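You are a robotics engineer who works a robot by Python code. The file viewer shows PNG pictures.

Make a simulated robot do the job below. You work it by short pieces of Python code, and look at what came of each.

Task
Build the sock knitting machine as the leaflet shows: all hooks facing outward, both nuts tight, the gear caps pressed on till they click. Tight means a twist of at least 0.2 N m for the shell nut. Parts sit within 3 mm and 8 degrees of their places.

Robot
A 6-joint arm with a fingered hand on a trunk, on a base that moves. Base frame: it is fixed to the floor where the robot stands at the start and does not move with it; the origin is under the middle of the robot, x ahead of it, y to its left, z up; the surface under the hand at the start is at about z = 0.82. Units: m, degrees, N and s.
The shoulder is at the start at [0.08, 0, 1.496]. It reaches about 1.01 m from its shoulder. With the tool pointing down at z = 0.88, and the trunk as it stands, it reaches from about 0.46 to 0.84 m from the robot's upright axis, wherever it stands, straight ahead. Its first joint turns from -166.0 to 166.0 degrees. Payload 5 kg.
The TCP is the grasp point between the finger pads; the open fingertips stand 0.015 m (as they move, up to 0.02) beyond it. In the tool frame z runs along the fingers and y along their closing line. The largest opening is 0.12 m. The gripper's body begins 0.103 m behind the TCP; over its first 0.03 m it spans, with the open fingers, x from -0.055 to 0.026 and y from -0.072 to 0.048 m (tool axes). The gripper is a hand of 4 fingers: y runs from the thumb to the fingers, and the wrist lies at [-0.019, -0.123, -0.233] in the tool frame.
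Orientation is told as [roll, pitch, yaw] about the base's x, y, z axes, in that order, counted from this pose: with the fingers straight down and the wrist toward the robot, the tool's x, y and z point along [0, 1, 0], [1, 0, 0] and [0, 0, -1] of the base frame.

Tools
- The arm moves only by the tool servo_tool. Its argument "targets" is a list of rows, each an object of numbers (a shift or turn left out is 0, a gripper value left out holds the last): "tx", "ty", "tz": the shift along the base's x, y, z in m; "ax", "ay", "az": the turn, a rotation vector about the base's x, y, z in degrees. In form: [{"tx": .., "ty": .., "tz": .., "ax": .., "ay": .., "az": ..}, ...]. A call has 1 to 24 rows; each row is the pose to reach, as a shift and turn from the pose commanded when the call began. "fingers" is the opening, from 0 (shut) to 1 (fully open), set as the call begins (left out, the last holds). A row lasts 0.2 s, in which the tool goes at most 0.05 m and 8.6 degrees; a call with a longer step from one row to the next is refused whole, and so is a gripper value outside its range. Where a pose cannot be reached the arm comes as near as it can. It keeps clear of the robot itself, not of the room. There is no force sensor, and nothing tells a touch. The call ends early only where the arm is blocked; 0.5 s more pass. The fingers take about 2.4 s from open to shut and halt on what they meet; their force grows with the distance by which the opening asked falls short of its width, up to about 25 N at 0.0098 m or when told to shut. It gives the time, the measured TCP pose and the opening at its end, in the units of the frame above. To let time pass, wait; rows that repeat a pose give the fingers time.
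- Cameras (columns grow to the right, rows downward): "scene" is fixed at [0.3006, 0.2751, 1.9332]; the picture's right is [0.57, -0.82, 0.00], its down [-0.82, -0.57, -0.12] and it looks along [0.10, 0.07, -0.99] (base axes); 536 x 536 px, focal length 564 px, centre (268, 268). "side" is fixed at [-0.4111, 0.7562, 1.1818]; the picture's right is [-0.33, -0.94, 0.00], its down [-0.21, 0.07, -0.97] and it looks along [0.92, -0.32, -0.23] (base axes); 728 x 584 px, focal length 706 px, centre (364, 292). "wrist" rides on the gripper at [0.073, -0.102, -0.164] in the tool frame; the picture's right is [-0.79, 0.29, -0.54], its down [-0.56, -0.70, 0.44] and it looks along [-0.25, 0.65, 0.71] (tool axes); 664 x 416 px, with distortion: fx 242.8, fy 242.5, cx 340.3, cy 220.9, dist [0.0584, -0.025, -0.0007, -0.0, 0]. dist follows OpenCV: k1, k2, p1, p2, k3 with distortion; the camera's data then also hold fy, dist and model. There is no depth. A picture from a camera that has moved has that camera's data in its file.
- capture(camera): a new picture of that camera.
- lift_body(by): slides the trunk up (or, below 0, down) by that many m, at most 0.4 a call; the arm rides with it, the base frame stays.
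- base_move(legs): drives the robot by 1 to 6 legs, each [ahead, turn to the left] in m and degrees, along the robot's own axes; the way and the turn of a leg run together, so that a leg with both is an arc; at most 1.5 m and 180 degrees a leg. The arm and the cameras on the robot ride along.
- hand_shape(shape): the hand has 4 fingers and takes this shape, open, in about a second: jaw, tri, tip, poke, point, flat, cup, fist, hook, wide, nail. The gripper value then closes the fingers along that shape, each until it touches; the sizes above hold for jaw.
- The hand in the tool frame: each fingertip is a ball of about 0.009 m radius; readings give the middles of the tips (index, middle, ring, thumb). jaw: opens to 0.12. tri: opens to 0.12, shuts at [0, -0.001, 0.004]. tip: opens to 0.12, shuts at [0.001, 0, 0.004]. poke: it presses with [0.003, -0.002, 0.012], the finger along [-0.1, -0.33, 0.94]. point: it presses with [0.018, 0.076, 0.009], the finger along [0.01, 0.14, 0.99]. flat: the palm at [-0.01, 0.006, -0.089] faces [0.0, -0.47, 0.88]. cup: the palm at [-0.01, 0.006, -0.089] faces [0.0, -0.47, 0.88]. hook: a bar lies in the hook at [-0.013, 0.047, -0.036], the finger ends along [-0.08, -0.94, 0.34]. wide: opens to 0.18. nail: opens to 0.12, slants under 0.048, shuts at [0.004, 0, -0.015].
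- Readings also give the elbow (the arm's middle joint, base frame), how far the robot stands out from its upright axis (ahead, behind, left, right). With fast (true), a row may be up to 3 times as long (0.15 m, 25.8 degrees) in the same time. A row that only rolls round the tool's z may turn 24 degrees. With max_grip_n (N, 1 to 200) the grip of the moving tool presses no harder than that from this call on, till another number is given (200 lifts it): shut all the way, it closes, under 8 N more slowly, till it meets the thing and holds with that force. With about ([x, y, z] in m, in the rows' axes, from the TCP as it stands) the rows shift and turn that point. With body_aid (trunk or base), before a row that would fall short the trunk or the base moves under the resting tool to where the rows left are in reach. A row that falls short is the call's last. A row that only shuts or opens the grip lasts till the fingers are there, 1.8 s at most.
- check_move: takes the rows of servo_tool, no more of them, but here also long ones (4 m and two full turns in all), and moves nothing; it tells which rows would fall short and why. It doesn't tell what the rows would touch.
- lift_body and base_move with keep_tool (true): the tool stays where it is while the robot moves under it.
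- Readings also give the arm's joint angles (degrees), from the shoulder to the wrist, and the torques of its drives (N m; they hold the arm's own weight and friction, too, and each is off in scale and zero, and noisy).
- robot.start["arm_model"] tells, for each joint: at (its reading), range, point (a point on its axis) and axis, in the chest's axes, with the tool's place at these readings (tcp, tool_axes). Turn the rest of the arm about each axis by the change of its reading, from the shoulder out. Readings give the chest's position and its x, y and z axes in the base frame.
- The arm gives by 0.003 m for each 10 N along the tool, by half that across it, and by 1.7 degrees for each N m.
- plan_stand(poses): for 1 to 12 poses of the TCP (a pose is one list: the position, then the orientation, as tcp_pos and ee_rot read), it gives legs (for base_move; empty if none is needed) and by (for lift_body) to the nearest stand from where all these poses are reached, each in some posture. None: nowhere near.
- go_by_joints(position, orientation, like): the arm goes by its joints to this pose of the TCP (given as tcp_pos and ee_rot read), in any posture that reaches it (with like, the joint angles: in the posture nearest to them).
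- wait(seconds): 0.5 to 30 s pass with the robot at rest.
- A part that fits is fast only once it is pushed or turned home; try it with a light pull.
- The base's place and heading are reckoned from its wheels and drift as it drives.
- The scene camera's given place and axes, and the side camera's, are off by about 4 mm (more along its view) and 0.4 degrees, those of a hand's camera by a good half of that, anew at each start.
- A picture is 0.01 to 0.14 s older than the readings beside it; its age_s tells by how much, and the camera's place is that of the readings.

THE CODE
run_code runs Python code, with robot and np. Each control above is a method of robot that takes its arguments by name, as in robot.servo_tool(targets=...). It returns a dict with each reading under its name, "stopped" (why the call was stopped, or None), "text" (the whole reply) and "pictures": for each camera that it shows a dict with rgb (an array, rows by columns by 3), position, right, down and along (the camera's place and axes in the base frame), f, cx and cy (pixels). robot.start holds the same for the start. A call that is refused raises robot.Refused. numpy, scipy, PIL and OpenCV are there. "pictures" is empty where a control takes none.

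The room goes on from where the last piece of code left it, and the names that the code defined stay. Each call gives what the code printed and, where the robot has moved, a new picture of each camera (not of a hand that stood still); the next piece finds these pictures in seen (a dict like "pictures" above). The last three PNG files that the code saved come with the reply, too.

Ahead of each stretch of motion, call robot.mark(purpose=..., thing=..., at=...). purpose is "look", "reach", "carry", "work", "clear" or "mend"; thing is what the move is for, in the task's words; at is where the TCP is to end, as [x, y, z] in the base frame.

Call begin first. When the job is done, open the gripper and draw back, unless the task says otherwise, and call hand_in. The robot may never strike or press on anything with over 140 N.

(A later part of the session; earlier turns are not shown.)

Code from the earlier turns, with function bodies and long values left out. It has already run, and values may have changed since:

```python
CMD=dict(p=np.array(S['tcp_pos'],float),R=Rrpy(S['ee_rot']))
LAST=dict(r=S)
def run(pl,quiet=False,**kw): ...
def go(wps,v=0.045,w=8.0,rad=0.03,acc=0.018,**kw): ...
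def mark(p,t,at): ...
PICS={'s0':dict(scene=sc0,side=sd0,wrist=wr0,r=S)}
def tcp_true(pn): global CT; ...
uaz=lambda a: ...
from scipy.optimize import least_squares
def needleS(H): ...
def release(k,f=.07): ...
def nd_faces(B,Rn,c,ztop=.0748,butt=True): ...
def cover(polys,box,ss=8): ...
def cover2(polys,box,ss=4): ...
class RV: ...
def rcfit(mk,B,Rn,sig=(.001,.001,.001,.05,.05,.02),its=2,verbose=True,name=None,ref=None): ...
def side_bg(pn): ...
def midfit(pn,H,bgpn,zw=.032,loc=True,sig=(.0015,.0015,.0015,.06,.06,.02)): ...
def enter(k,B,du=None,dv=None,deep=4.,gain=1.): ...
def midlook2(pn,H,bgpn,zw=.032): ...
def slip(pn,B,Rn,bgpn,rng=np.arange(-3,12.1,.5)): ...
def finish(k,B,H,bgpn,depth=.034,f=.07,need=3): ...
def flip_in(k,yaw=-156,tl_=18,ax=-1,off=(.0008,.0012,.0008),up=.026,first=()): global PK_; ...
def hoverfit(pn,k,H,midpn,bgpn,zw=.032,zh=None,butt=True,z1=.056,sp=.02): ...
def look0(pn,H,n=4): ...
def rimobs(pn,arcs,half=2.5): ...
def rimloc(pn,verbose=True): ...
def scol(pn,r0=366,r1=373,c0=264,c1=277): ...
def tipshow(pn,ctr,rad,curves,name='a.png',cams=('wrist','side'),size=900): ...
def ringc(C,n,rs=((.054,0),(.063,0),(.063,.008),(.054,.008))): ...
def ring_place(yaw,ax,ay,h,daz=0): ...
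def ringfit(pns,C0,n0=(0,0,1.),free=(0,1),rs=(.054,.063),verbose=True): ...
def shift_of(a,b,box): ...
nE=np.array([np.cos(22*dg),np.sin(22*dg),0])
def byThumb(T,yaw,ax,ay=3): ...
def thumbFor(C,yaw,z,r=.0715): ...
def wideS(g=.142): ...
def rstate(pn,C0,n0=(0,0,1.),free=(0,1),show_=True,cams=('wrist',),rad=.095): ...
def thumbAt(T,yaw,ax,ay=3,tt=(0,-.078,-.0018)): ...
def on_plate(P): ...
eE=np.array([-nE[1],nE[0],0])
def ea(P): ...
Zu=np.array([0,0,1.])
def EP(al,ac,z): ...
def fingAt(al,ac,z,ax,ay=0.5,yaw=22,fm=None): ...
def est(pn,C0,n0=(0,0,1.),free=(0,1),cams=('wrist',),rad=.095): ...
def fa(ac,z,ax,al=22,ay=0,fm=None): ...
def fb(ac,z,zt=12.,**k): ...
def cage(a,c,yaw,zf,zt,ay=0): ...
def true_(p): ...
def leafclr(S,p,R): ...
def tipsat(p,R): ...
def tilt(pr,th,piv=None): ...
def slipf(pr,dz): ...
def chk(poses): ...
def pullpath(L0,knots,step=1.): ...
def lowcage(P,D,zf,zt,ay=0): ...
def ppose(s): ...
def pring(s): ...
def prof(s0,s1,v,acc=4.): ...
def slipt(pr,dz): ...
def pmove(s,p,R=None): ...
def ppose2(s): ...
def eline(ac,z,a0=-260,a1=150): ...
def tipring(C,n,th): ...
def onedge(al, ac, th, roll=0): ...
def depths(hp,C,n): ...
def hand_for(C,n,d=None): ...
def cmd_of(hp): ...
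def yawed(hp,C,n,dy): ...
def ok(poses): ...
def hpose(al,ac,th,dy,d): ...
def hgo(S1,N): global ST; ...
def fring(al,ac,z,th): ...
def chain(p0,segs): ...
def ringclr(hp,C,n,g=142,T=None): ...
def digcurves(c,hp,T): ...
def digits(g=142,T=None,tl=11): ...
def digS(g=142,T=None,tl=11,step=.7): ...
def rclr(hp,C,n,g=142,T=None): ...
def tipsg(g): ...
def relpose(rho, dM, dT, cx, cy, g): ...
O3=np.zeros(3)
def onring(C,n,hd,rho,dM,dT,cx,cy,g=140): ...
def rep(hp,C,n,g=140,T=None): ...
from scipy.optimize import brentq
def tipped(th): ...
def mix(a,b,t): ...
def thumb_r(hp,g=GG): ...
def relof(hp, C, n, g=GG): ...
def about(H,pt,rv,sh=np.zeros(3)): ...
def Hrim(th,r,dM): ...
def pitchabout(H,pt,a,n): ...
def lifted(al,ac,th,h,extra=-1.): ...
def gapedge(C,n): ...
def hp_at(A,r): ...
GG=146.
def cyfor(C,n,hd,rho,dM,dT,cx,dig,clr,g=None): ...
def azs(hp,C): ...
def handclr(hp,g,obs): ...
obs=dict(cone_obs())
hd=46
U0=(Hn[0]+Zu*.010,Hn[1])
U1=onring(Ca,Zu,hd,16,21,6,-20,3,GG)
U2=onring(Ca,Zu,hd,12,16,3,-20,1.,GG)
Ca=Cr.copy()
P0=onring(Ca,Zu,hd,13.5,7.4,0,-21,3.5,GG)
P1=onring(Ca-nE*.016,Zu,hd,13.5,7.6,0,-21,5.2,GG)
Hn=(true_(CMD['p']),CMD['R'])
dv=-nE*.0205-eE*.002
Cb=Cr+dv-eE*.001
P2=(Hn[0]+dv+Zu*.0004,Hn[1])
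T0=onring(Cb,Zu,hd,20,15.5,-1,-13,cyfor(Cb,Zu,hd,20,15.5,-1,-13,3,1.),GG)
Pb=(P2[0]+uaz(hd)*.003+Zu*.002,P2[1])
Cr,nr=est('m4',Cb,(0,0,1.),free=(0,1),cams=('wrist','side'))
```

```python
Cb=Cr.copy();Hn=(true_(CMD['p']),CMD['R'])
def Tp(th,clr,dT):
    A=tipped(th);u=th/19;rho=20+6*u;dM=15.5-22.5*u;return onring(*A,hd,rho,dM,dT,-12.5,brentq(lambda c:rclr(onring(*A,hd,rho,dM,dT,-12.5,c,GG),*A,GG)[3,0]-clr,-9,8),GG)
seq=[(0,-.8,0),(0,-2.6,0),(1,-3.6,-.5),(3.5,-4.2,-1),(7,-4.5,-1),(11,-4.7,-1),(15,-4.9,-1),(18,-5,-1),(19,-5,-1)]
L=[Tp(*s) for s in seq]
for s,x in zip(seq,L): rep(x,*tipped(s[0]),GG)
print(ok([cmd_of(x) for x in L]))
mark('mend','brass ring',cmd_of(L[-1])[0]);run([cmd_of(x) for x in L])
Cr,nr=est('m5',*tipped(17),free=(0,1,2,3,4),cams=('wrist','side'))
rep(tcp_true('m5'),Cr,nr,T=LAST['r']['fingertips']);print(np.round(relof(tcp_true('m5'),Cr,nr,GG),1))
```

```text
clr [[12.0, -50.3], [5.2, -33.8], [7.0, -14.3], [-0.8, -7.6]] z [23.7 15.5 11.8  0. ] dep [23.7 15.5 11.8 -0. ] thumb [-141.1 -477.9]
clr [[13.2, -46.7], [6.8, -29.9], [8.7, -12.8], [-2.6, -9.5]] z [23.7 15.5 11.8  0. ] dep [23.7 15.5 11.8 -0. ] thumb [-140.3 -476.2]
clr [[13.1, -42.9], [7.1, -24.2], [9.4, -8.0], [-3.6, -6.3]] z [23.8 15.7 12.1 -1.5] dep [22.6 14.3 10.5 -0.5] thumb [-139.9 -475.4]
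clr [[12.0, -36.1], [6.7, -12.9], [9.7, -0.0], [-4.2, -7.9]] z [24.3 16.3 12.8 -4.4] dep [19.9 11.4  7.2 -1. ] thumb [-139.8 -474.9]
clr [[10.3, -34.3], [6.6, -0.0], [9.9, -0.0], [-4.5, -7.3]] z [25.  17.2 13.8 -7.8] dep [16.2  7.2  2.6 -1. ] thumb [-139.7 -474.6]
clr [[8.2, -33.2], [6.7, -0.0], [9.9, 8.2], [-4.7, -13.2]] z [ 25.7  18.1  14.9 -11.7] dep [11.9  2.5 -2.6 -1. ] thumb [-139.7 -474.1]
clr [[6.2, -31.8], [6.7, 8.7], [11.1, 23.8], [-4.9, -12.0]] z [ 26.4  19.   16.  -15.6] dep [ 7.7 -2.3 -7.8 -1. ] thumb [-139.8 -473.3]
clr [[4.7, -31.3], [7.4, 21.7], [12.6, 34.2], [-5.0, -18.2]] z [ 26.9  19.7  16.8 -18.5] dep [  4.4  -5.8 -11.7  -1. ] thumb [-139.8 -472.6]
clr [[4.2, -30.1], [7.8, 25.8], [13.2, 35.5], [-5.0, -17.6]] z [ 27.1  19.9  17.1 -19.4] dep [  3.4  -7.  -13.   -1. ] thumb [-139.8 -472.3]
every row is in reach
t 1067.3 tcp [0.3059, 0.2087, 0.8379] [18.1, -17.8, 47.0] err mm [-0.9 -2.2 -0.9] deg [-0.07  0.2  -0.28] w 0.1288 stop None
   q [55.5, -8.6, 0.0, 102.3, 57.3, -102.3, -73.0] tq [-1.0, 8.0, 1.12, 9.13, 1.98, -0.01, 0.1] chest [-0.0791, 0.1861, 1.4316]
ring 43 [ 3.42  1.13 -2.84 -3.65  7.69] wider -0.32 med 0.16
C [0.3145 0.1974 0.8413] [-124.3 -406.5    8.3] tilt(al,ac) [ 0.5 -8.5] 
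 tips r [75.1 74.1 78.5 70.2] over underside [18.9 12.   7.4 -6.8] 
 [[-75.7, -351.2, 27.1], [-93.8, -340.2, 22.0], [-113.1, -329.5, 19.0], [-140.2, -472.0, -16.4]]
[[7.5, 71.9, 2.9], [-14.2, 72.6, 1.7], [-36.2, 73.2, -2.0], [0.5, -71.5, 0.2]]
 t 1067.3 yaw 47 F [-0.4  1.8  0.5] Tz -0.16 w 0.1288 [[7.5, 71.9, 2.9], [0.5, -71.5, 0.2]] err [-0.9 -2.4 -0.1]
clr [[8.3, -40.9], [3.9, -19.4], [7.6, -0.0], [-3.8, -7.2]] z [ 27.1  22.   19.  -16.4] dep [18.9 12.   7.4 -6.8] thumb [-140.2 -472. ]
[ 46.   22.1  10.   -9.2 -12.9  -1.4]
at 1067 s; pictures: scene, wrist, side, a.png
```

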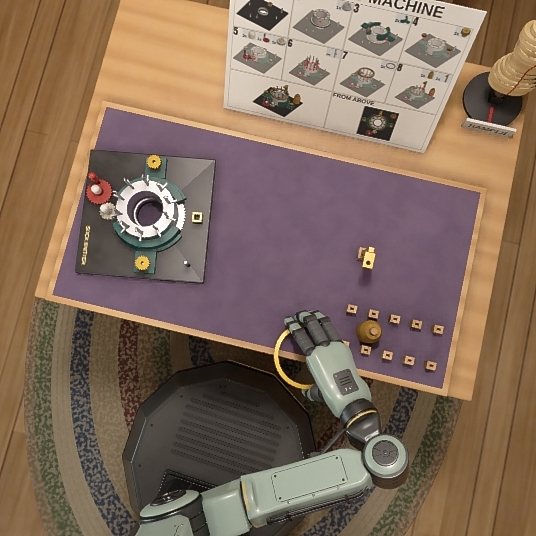

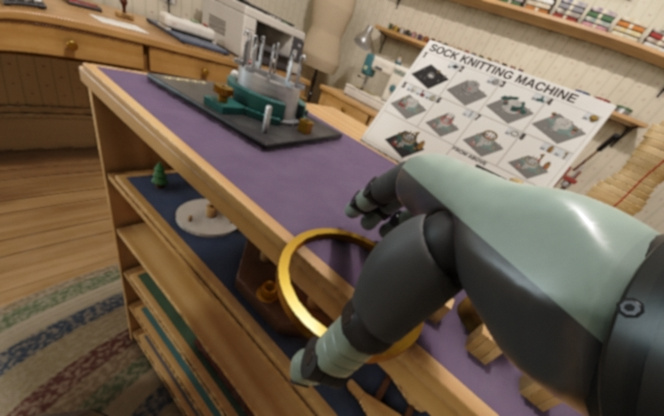

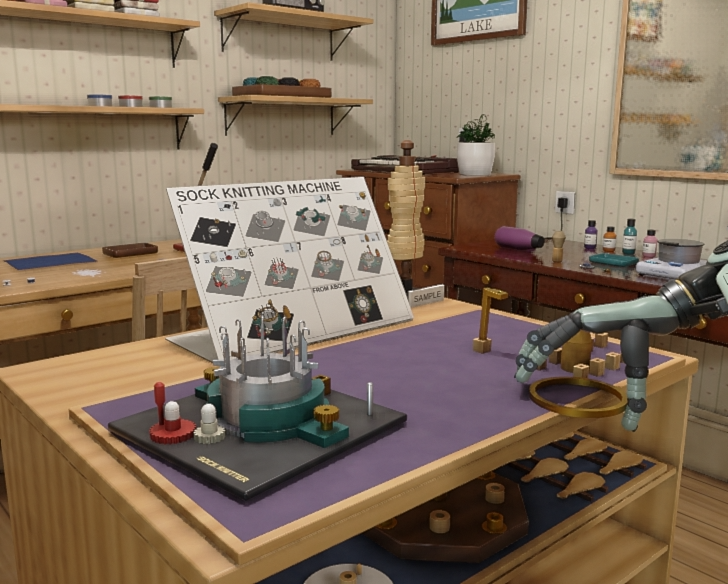

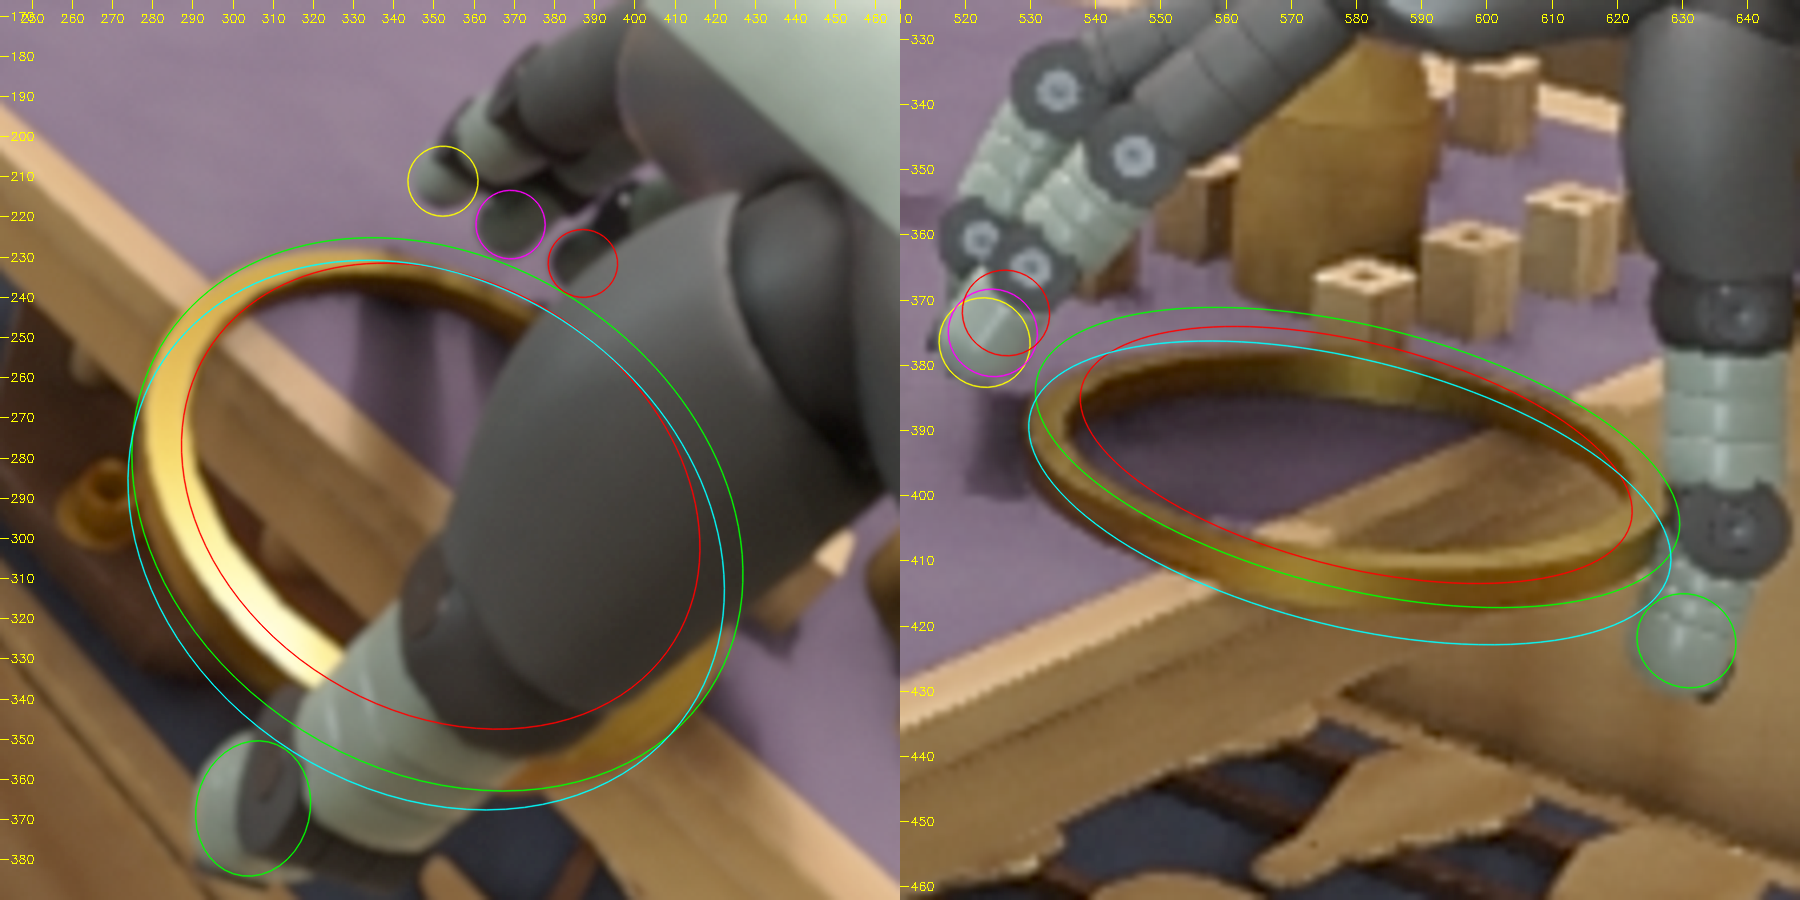

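```python
Cr,nr=ringfit([('m5','wrist'),('m5','side')],Cb+nE*.001,Zu,(0,1));print(ea(Cr));Cb=Cr.copy()
for rho in(28,32,36,40):
  for cx in(-13,-15,-17):
    o=[]
    for dM in(-4,-6,-8):
        g=137;cy=brentq(lambda c:rclr(relpose(rho,dM,14,cx,c,g),O3,Zu,g)[1,0]+2.2,-6,6);hp=relpose(rho,dM,14,cx,cy,g);Tt=hp[0]+tipsg(g)@hp[1].T
        o.append((np.round(rclr(hp,O3,Zu,g)[[0,2],0],1).tolist(),round(np.linalg.norm(Tt[3,:2])*1e3,1)))
    print(rho,cx,o)
g=135;hp=relpose(16.6,-5.8,18,-22.2,-.8,g);print(np.round(rclr(hp,O3,Zu,g),1).tolist())
```

```text
ring 74 [1.03 0.5  0.   0.   0.  ] wider -0.36 med 0.17
[-124. -405.    8.]
28 -13 [([-1.0, 3.9], np.float64(70.3)), ([-3.2, 4.0], np.float64(71.7)), ([-5.4, 4.2], np.float64(73.2))]
28 -15 [([-0.6, 3.4], np.float64(70.8)), ([-2.7, 3.6], np.float64(72.2)), ([-4.9, 3.7], np.float64(73.6))]
28 -17 [([-0.2, 2.9], np.float64(71.5)), ([-2.3, 3.1], np.float64(72.8)), ([-4.4, 3.2], np.float64(74.2))]
32 -13 [([-0.6, 4.7], np.float64(70.4)), ([-2.8, 4.8], np.float64(71.8)), ([-5.1, 5.0], np.float64(73.3))]
32 -15 [([-0.2, 4.2], np.float64(71.0)), ([-2.4, 4.4], np.float64(72.3)), ([-4.6, 4.5], np.float64(73.8))]
32 -17 [([0.2, 3.7], np.float64(71.6)), ([-1.9, 3.9], np.float64(72.9)), ([-4.2, 4.1], np.float64(74.3))]
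36 -13 [([-0.2, 5.5], np.float64(70.5)), ([-2.4, 5.7], np.float64(72.0)), ([-4.8, 5.9], np.float64(73.5))]
36 -15 [([0.2, 5.0], np.float64(71.1)), ([-2.0, 5.2], np.float64(72.5)), ([-4.4, 5.4], np.float64(74.0))]
36 -17 [([0.6, 4.5], np.float64(71.8)), ([-1.6, 4.8], np.float64(73.1)), ([-3.9, 4.9], np.float64(74.6))]
40 -13 [([0.3, 6.3], np.float64(70.7)), ([-2.1, 6.5], np.float64(72.2)), ([-4.5, 6.4], np.float64(73.7))]
40 -15 [([0.6, 5.8], np.float64(71.3)), ([-1.7, 6.1], np.float64(72.7)), ([-4.1, 5.6], np.float64(74.2))]
40 -17 [([0.9, 5.4], np.float64(72.0)), ([-1.3, 5.7], np.float64(73.3)), ([-3.7, 4.9], np.float64(74.8))]
[[0.2, -19.7], [-1.0, 40.6], [0.8, 42.5], [2.8, -52.7]]
at 1067 s; pictures: none, as the robot has not moved
```

```python
Hn=(true_(CMD['p']),CMD['R']);GG=137.;CX=-14.5
Ho=(Hn[0]-uaz(hd)*.003,Hn[1])
Hup=onring(Cb,Zu,hd,21.5,17,20.5,CX,-.5,146)
cy0=brentq(lambda c:thumb_r(onring(Cb,Zu,hd,21.5,16,19.5,CX,c,GG),GG)-66.6,-12,3);H0=onring(Cb,Zu,hd,21.5,16,19.5,CX,cy0,GG)
def Hrim(th,r,dM,rho=28):
    f=lambda x:[thumb_r(onring(*tipped(th),hd,rho,dM,x[0],CX,x[1],GG),GG)-r,rclr(onring(*tipped(th),hd,rho,dM,x[0],CX,x[1],GG),*tipped(th),GG)[3,0]+.5]
    x=least_squares(f,[16.,-6.],diff_step=1e-3).x;return onring(*tipped(th),hd,rho,dM,x[0],CX,x[1],GG)
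H1=Hrim(18.5,66.3,-7)
for t in(0,.25,.5,.75,1): rep(mix(Ho,Hup,t),Cb,Zu,146)
for t in np.linspace(0,1,5):
    hp=mix(H0,H1,t);f=lambda th:rclr(hp,*tipped(th),GG)[3,0]+.5
    th=0 if f(0)>0 else brentq(f,0,30);print(round(t,2),round(th,1),round(thumb_r(hp,GG),1),end=' ');rep(hp,*tipped(th),GG)
print(ok([cmd_of(x) for x in(Hup,H0,H1)]))
mark('mend','brass ring',cmd_of(H1)[0])
run([cmd_of(Ho)]+[cmd_of(mix(Ho,Hup,t)) for t in(.1,.3,.55,.78,.94,1)],quiet=True)
run([cmd_of(mix(Hup,H0,.6)),cmd_of(H0),cmd_of(H0)]+[cmd_of(mix(H0,H1,t)) for t in(.1,.24,.4,.56,.72,.86,.96,1)],fingers=.655)
Cr,nr=est('n0',*tipped(16.5),free=(0,1,2,3,4),cams=('wrist','side'))
rep(tcp_true('n0'),Cr,nr,T=LAST['r']['fingertips']);print(np.round(relof(tcp_true('n0'),Cr,nr,GG),1))
```

```text
clr [[12.8, -65.2], [5.8, -57.7], [6.3, -38.6], [-0.1, -2.6]] z [ 27.1  19.9  17.1 -19.4] dep [ 27.1  19.9  17.1 -19.4] thumb [-141.1 -475.1]
clr [[13.4, -60.4], [6.1, -51.2], [6.6, -32.4], [0.1, -1.8]] z [26.9 19.3 16.  -9.6] dep [26.9 19.3 16.  -9.6] thumb [-140.8 -476.2]
clr [[14.0, -56.5], [6.3, -46.0], [6.7, -27.2], [0.4, -5.2]] z [26.6 18.5 14.9  0.4] dep [26.6 18.5 14.9  0.4] thumb [-140.5 -477. ]
clr [[14.4, -53.4], [6.3, -42.0], [6.6, -22.7], [2.0, -11.8]] z [26.2 17.8 13.7 10.4] dep [26.2 17.8 13.7 10.4] thumb [-140.  -477.4]
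clr [[14.6, -50.9], [6.0, -39.0], [6.1, -18.9], [7.1, -47.5]] z [25.8 17.  12.7 20.5] dep [25.8 17.  12.7 20.5] thumb [-139.5 -477.5]
0.0 0 66.6 clr [[13.0, -52.0], [4.3, -39.3], [4.5, -16.6], [2.4, -70.8]] z [24.8 16.  11.7 19.5] dep [24.8 16.  11.7 19.5] thumb [-136.4 -470.5]
0.25 1.9 66.7 clr [[11.9, -47.7], [3.6, -30.1], [4.6, -6.4], [-0.5, -67.6]] z [25.3 16.7 12.4 14.9] dep [22.9 14.   9.4 16.6] thumb [-136.  -470.6]
0.5 7.7 66.6 clr [[8.8, -29.4], [3.0, -0.0], [5.1, -0.0], [-0.5, -76.0]] z [25.9 17.3 13.2 10.2] dep [16.4  6.7  1.3 17. ] thumb [-135.6 -470.7]
0.75 13.2 66.5 clr [[6.6, -27.2], [3.2, 1.5], [6.4, 25.7], [-0.5, -81.8]] z [26.4 18.  14.   5.6] dep [10.1 -0.3 -6.4 17.2] thumb [-135.2 -470.6]
1.0 18.5 66.3 clr [[4.4, -25.5], [4.9, 32.1], [10.1, 43.9], [-0.5, -85.3]] z [26.9 18.6 14.8  1. ] dep [  4.   -7.  -13.7  17.3] thumb [-134.8 -470.5]
every row is in reach
t 1071.6 tcp [0.3047, 0.2121, 0.8477] [20.6, -9.9, 46.0] err mm [-1.7 -2.  -1.1] deg [-0.08  0.26 -0.2 ] w 0.1115 stop None
   q [51.0, -7.7, 0.0, 106.3, 51.5, -103.7, -63.6] tq [-0.93, 7.71, 0.82, 9.73, 1.67, -0.05, 0.15] chest [-0.0789, 0.186, 1.4316]
ring 61 [-1.08  0.37  0.71  1.39 -4.12] wider -0.2 med 0.11
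C [0.3119 0.1975 0.8453] [-123.3 -408.8   12.3] tilt(al,ac) [  0.2 -20.4] 
 tips r [76.8 73.8 74.2 60.2] over underside [ -0.8 -11.6 -18.4  19.6] 
 [[-72.2, -352.1, 24.3], [-89.4, -340.5, 17.2], [-109.6, -331.2, 13.6], [-132.1, -468.6, 2.0]]
[[7.7, 65.9, 5.0], [-14.1, 68.2, 5.0], [-36.2, 67.8, 0.6], [1.0, -66.8, 1.9]]
 t 1071.6 yaw 46 F [-0.1  0.8  0. ] Tz -0.07 w 0.1115 [[7.7, 65.9, 5.0], [1.0, -66.8, 1.9]] err [-0.3 -2.8  0.5]
clr [[1.2, -22.9], [7.9, 43.8], [13.0, 47.0], [1.8, -90.0]] z [24.3 17.2 13.6  2. ] dep [ -0.8 -11.6 -18.4  19.6] thumb [-132.1 -468.6]
[ 45.9  29.1 -10.9  19.  -14.3  -8.1]
at 1073 s; pictures: scene, wrist, side, a.png
```

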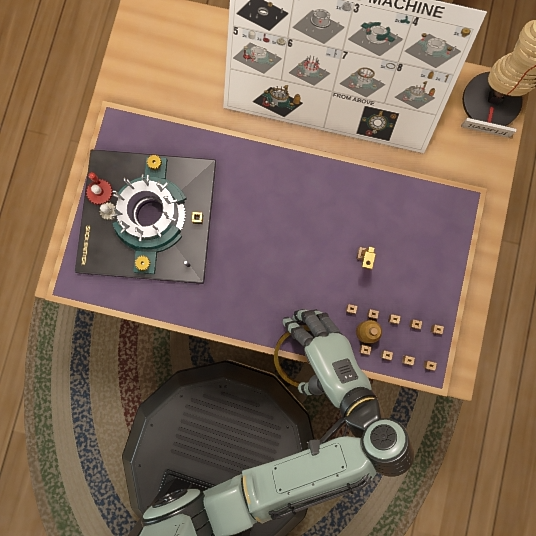

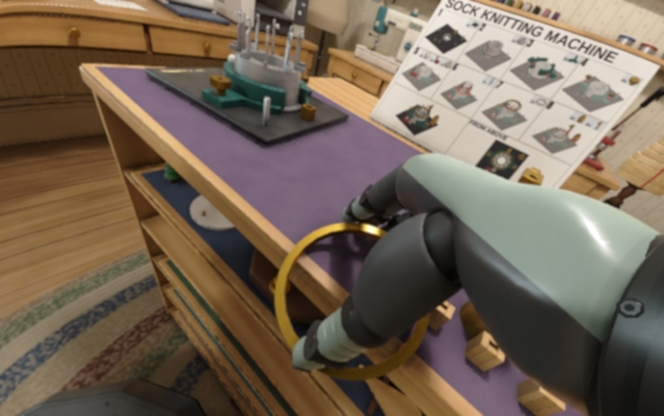

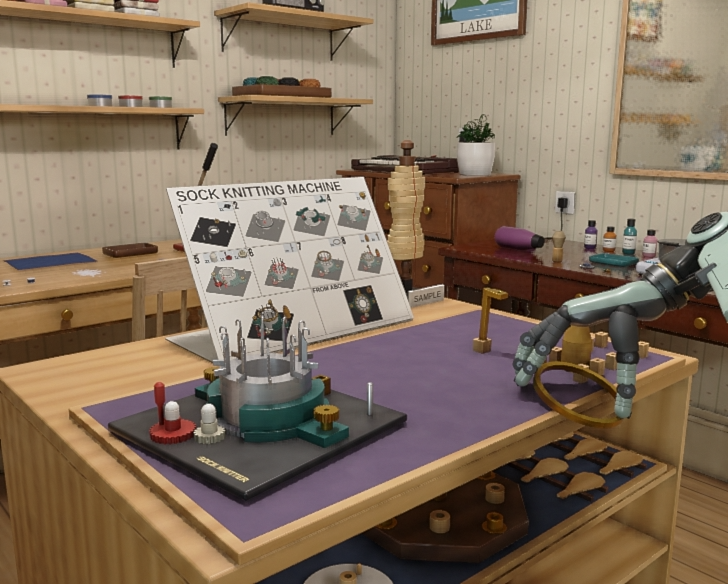

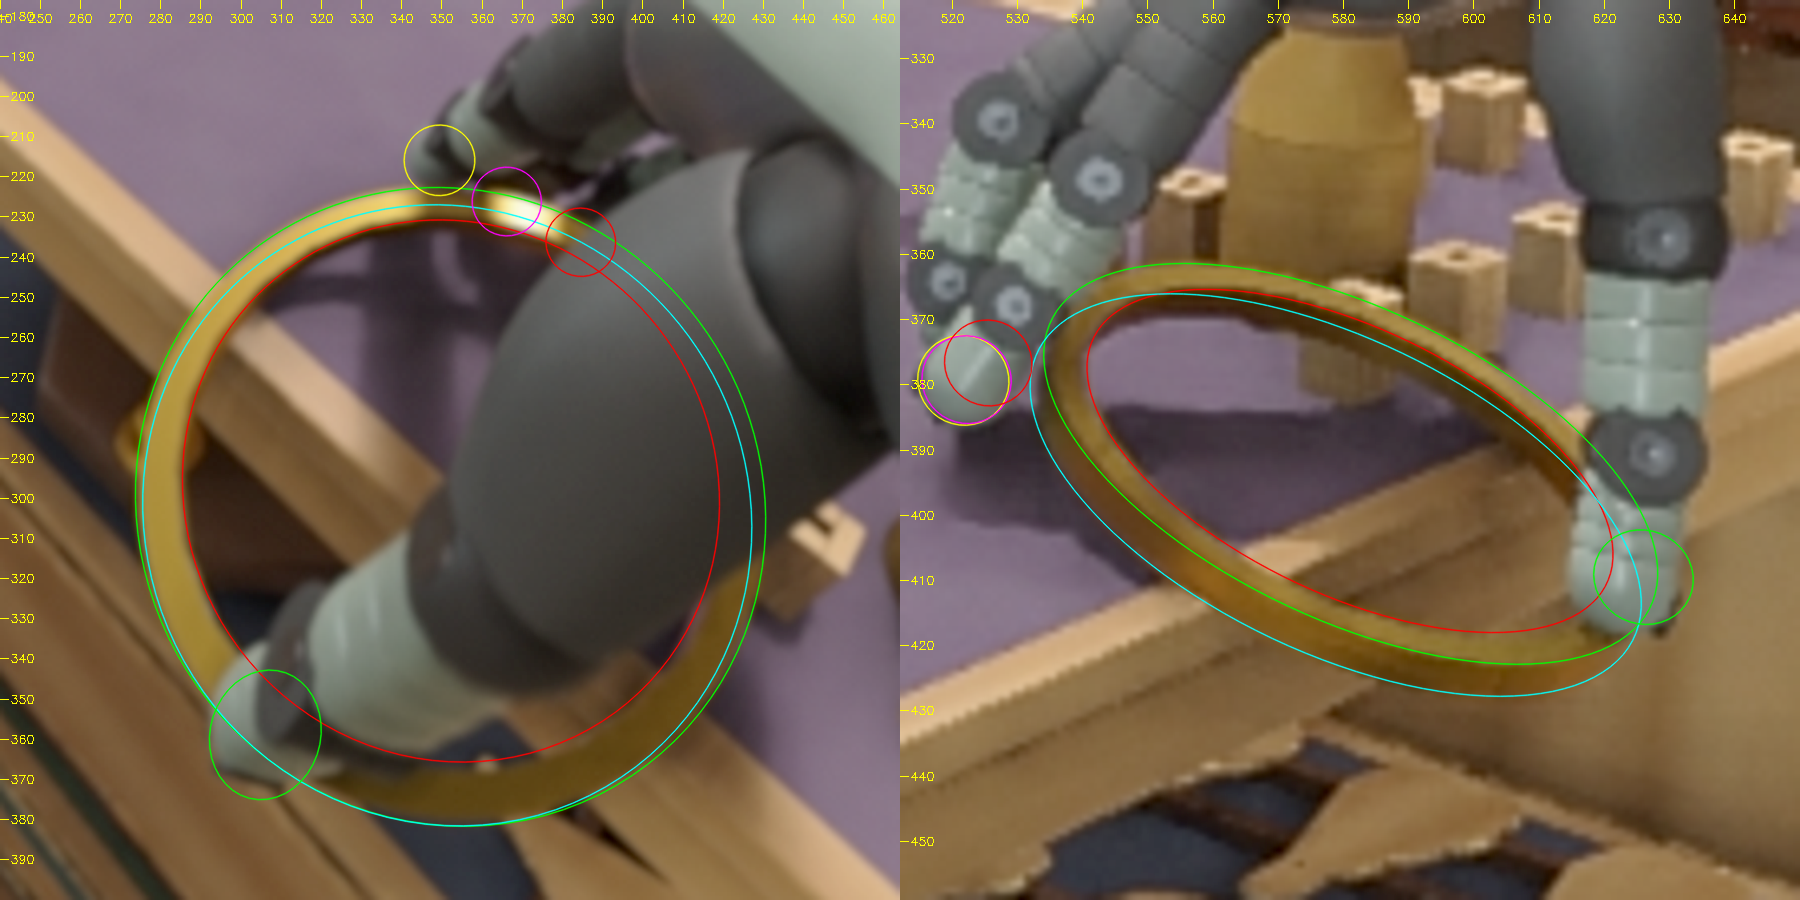

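```python
Hn=(true_(CMD['p']),CMD['R']);Ht=tcp_true('n0');print((Ht[0]-Hn[0])*1e3)
rn=relof(Hn,Cr,nr,GG);print(np.round(rn,1))
A=tipring(Cr,nr,3.4)
cy=brentq(lambda c:rclr(onring(*A,hd,28.5,-6.2,17.5,CX,c,GG),*A,GG)[1,0]+1.,-6,6);H2=onring(*A,hd,28.5,-6.2,17.5,CX,cy,GG);print(cy);rep(H2,*A,GG)
Hm=onring(*A,hd,28.5,-6.5,rn[3]-.3,CX,rn[5]+3.5,GG)
pl=[cmd_of(mix(Hn,Hm,t)) for t in(.15,.5,1)]+[cmd_of(mix(Hm,H2,t)) for t in(.3,.6,.85,1,1)]
mark('mend','brass ring',pl[-1][0]);run(pl)
Cr,nr=est('n1',*A,free=(0,1,2,3,4),cams=('wrist','side'))
rep(tcp_true('n1'),Cr,nr,T=LAST['r']['fingertips']);print(np.round(relof(tcp_true('n1'),Cr,nr,GG),1))
```

```text
[ 0.4881  1.3796 -0.2646]
[ 46.1  29.2 -10.   19.3 -13.6  -7. ]
0.13730385271164014
clr [[-1.3, -24.1], [-1.0, 40.8], [4.8, 44.5], [2.4, -51.4]] z [24.4 15.8 11.7  0.2] dep [  4.9  -6.2 -13.1  17.5] thumb [-136.9 -476.6]
t 1075.5 tcp [0.3019, 0.2072, 0.8468] [21.3, -8.8, 45.9] err mm [ 0.2 -2.8 -0.2] deg [-0.32  0.48 -0.27] w 0.114 stop None
   q [51.6, -7.4, 0.0, 106.2, 50.7, -105.1, -63.3] tq [-0.41, 7.84, 0.89, 9.26, 1.7, -0.14, 0.16] chest [-0.079, 0.186, 1.4316]
ring 56 [-2.04 -1.85 -0.97  0.47 -1.37] wider -0.22 med 0.08
C [0.3106 0.196  0.8437] [-124.2 -410.6   10.7] tilt(al,ac) [  0.3 -18.6] 
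 tips r [73.1 68.5 69.3 60.6] over underside [  1.9  -8.9 -15.7  19. ] 
 [[-76.1, -356.6, 22.5], [-93.2, -347.4, 14.4], [-113.5, -338.2, 10.4], [-133.4, -470.9, 1.8]]
[[7.0, 68.0, 4.3], [-14.1, 68.2, 5.0], [-36.2, 67.8, 0.6], [0.9, -61.4, 3.0]]
 t 1075.5 yaw 46 F [-0.1  0.3 -0.2] Tz -0.07 w 0.114 [[7.0, 68.0, 4.3], [0.9, -61.4, 3.0]] err [-1.9 -1.9 -0.8]
clr [[-1.2, -23.3], [2.1, 42.9], [7.6, 45.8], [1.2, -90.0]] z [22.5 14.4 10.4  1.8] dep [  1.9  -8.9 -15.7  19. ] thumb [-133.4 -470.9]
[ 45.9  29.1  -8.1  20.2 -13.6  -2.5]
at 1076 s; pictures: scene, wrist, side, a.png
```

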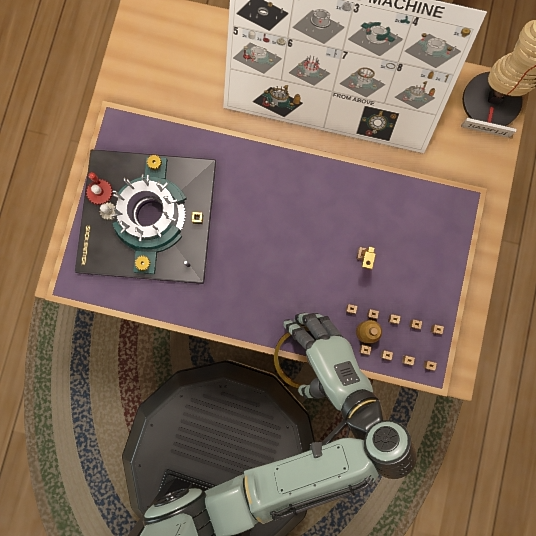

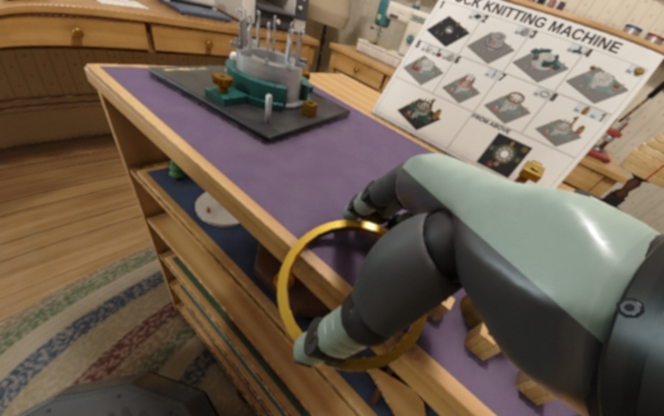

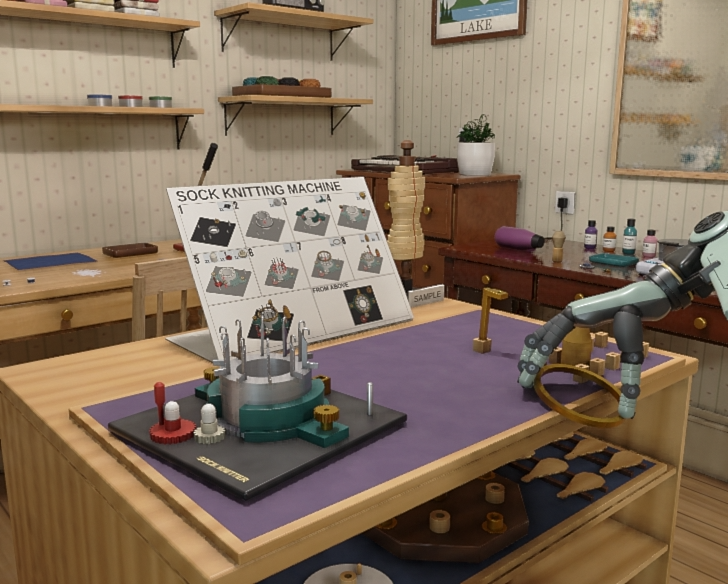

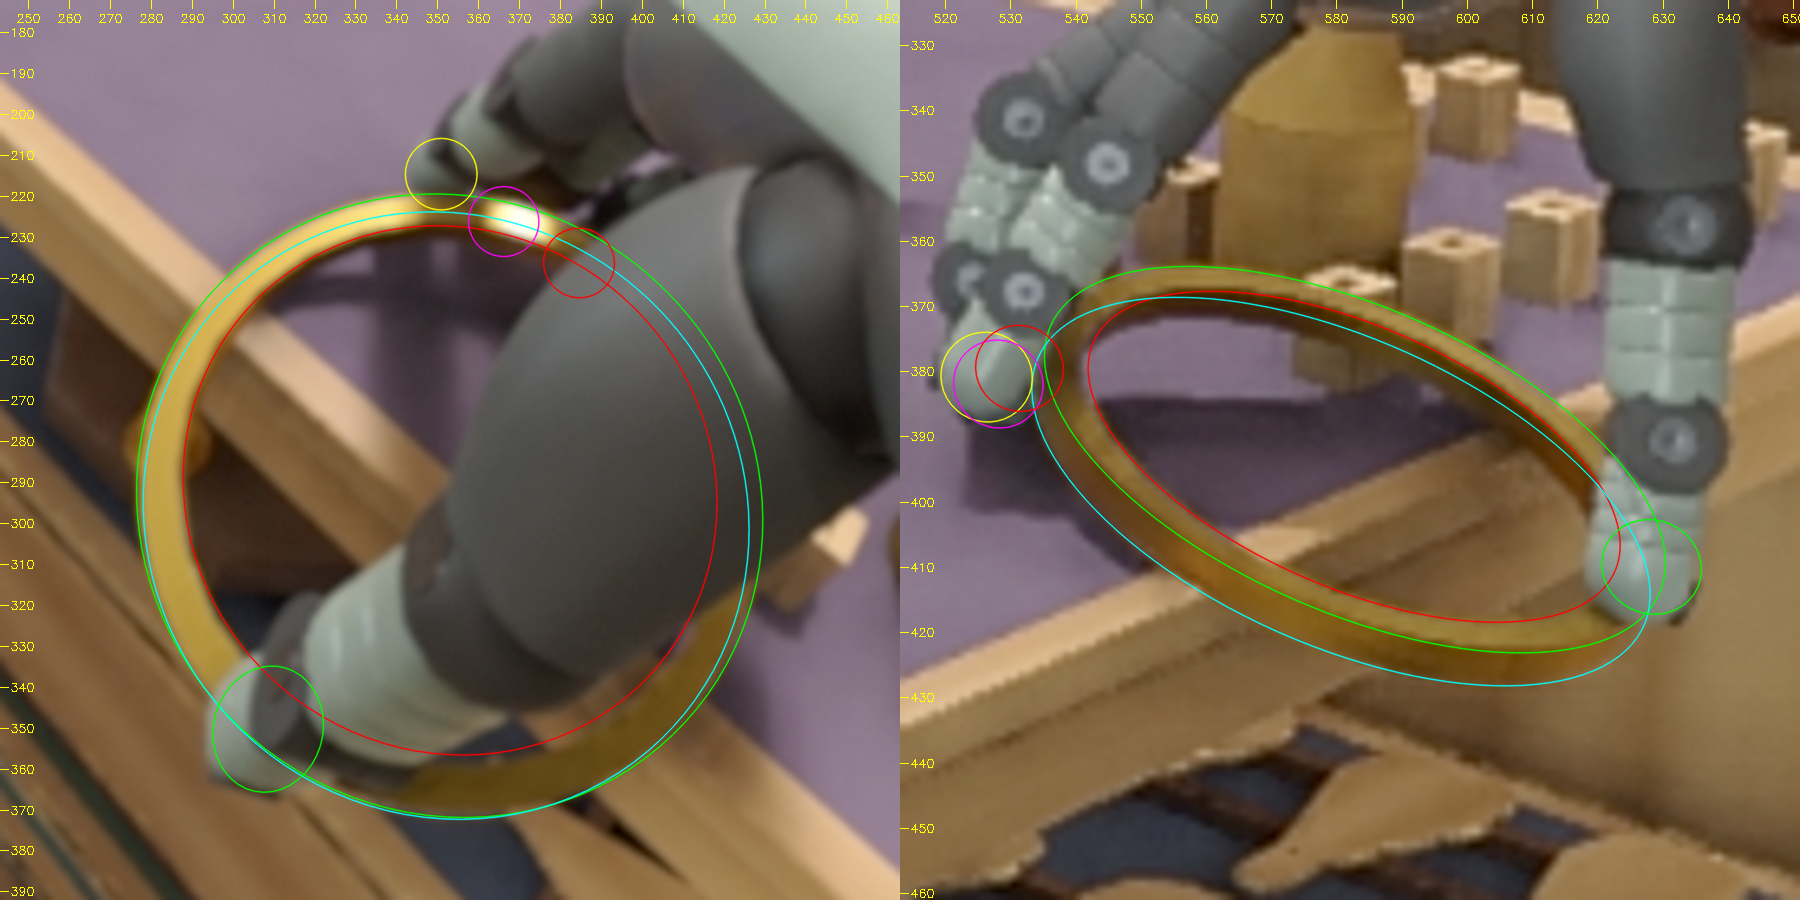

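```python
Hn=(true_(CMD['p']),CMD['R']);yv=Hn[1][:,1]-nr*(Hn[1][:,1]@nr);yv/=np.linalg.norm(yv);Fm=tipsg(GG)[1]
def stepH(a,sh): q=pitchabout(Hn,Fm,a,nr);return q[0]+sh,q[1]
pl=[cmd_of(stepH(a,-yv*d*1e-3+Zu*z*1e-3)) for a,d,z in((.3,.3,.1),(.7,1.,.3),(.95,2.,.6),(1.,2.8,.8),(1.,2.8,.8))]
mark('mend','brass ring',pl[-1][0]);run(pl)
Cr,nr=est('n2',*tipring(Cr,nr,2),free=(0,1,2,3,4),cams=('wrist','side'))
rep(tcp_true('n2'),Cr,nr,T=LAST['r']['fingertips']);print(np.round(relof(tcp_true('n2'),Cr,nr,GG),1))
```

```text
t 1077.8 tcp [0.2977, 0.206, 0.8471] [21.3, -8.2, 45.9] err mm [-2.1 -2.1 -1.1] deg [-0.05  0.19 -0.13] w 0.1124 stop None
   q [51.7, -7.6, 0.0, 106.6, 50.3, -105.4, -63.1] tq [-0.65, 7.78, 0.83, 9.29, 1.8, -0.25, 0.18] chest [-0.0789, 0.1862, 1.4316]
ring 65 [-1.57 -1.94 -1.19  0.04 -0.68] wider -0.11 med 0.16
C [0.3093 0.1942 0.8423] [-125.4 -412.4    9.3] tilt(al,ac) [  0.5 -17.3] 
 tips r [71.6 67.5 68.2 69.2] over underside [  6.4  -5.6 -12.3  21.7] 
 [[-77.0, -361.5, 23.2], [-94.0, -351.3, 14.0], [-114.3, -342.2, 10.0], [-138.5, -481.3, 1.9]]
[[7.7, 67.1, 3.3], [-14.1, 68.2, 5.0], [-36.2, 67.8, 0.6], [-0.2, -69.0, 2.1]]
 t 1077.8 yaw 46 F [ 0.4  0.6 -0.4] Tz -0.05 w 0.1124 [[7.7, 67.1, 3.3], [-0.2, -69.0, 2.1]] err [-0.2 -3.1  0.6]
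clr [[-0.8, -24.9], [-0.9, 44.1], [4.4, 45.1], [5.4, -64.3]] z [23.2 14.  10.   1.9] dep [  6.4  -5.6 -12.3  21.7] thumb [-138.5 -481.3]
[ 45.8  28.8  -4.9  21.5 -14.6  -1.2]
at 1078 s; pictures: scene, wrist, side, a.png
```

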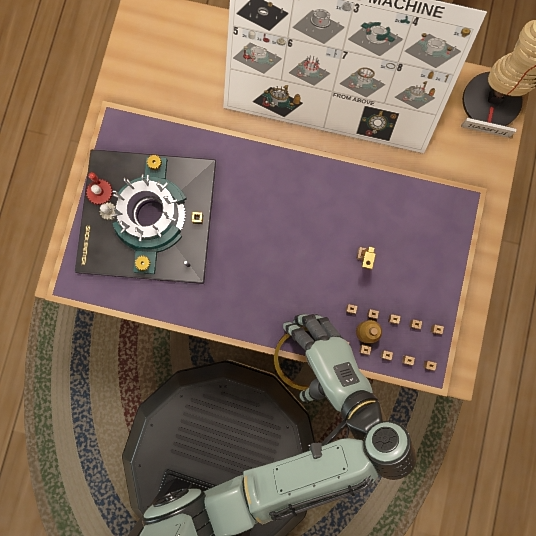

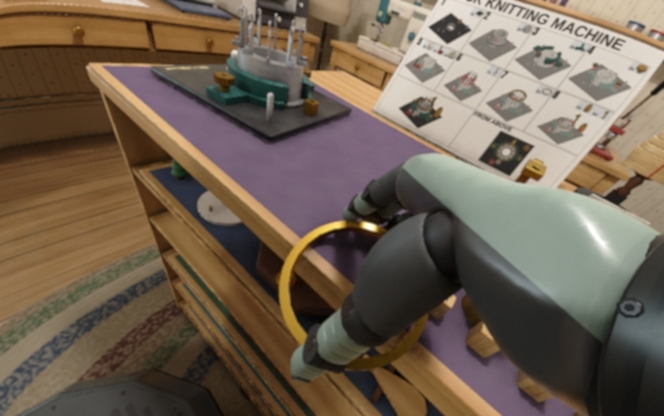

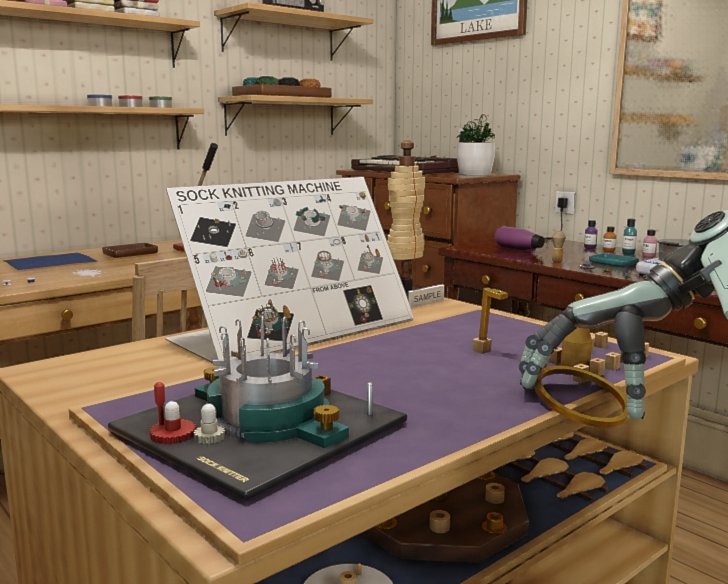

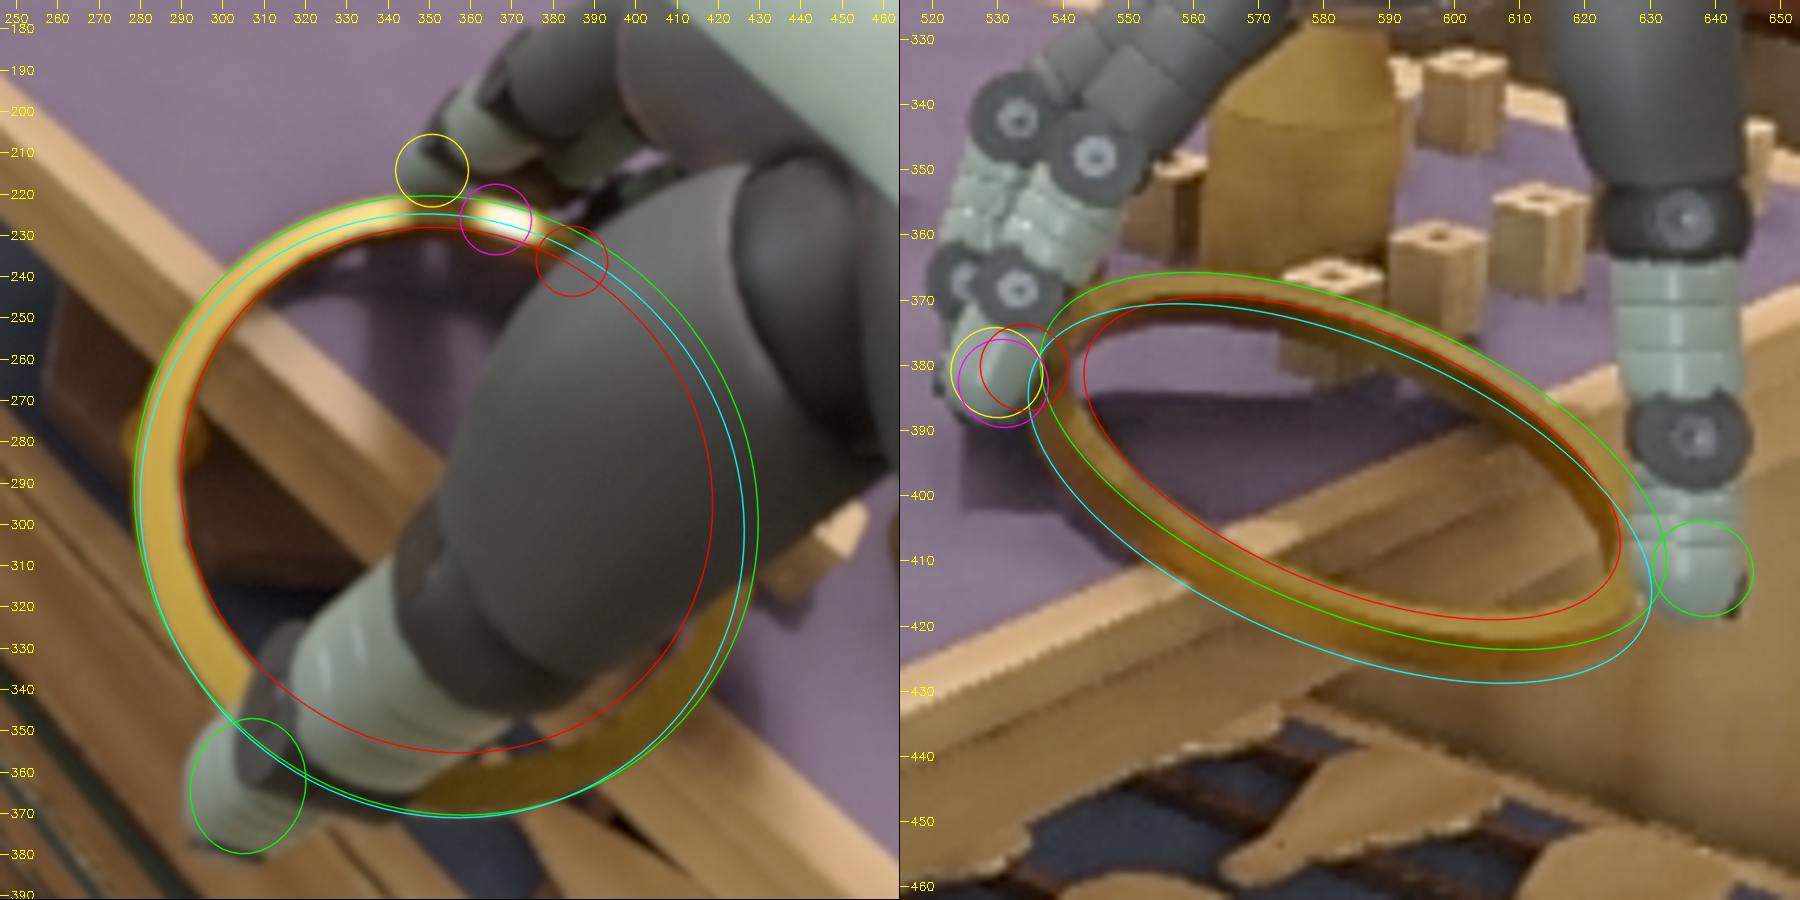

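```python
import inspect
C_,n_=est('o0',Cr,nr,free=(0,1,2,3,4),cams=('wrist','side'))
from PIL import Image
Image.fromarray(PICS['o0']['side']['rgb']).save('side.png');Image.fromarray(PICS['o0']['wrist']['rgb']).resize((1328,832),Image.LANCZOS).save('wr.png')
```

```text
ring 62 [-0.17 -0.1  -0.11  0.07 -0.2 ] wider -0.15 med 0.16
C [0.3092 0.1941 0.8421] [-125.5 -412.6    9.1] tilt(al,ac) [  0.5 -17.5] 
 tips r [71.8 67.7 68.3 68.9] over underside [  6.3  -5.8 -12.5  22. ] 
 [[-77.0, -361.5, 23.2], [-94.0, -351.3, 14.0], [-114.3, -342.2, 10.0], [-138.5, -481.3, 1.9]]
[[7.7, 67.1, 3.3], [-14.1, 68.2, 5.0], [-36.2, 67.8, 0.6], [-0.2, -69.0, 2.1]]
 t 1077.8 yaw 46 F [ 0.4  0.6 -0.4] Tz -0.05 w 0.1124 [[7.7, 67.1, 3.3], [-0.2, -69.0, 2.1]] err [-0.2 -3.1  0.6]
at 1078 s; pictures: a.png, side.png, wr.png
```

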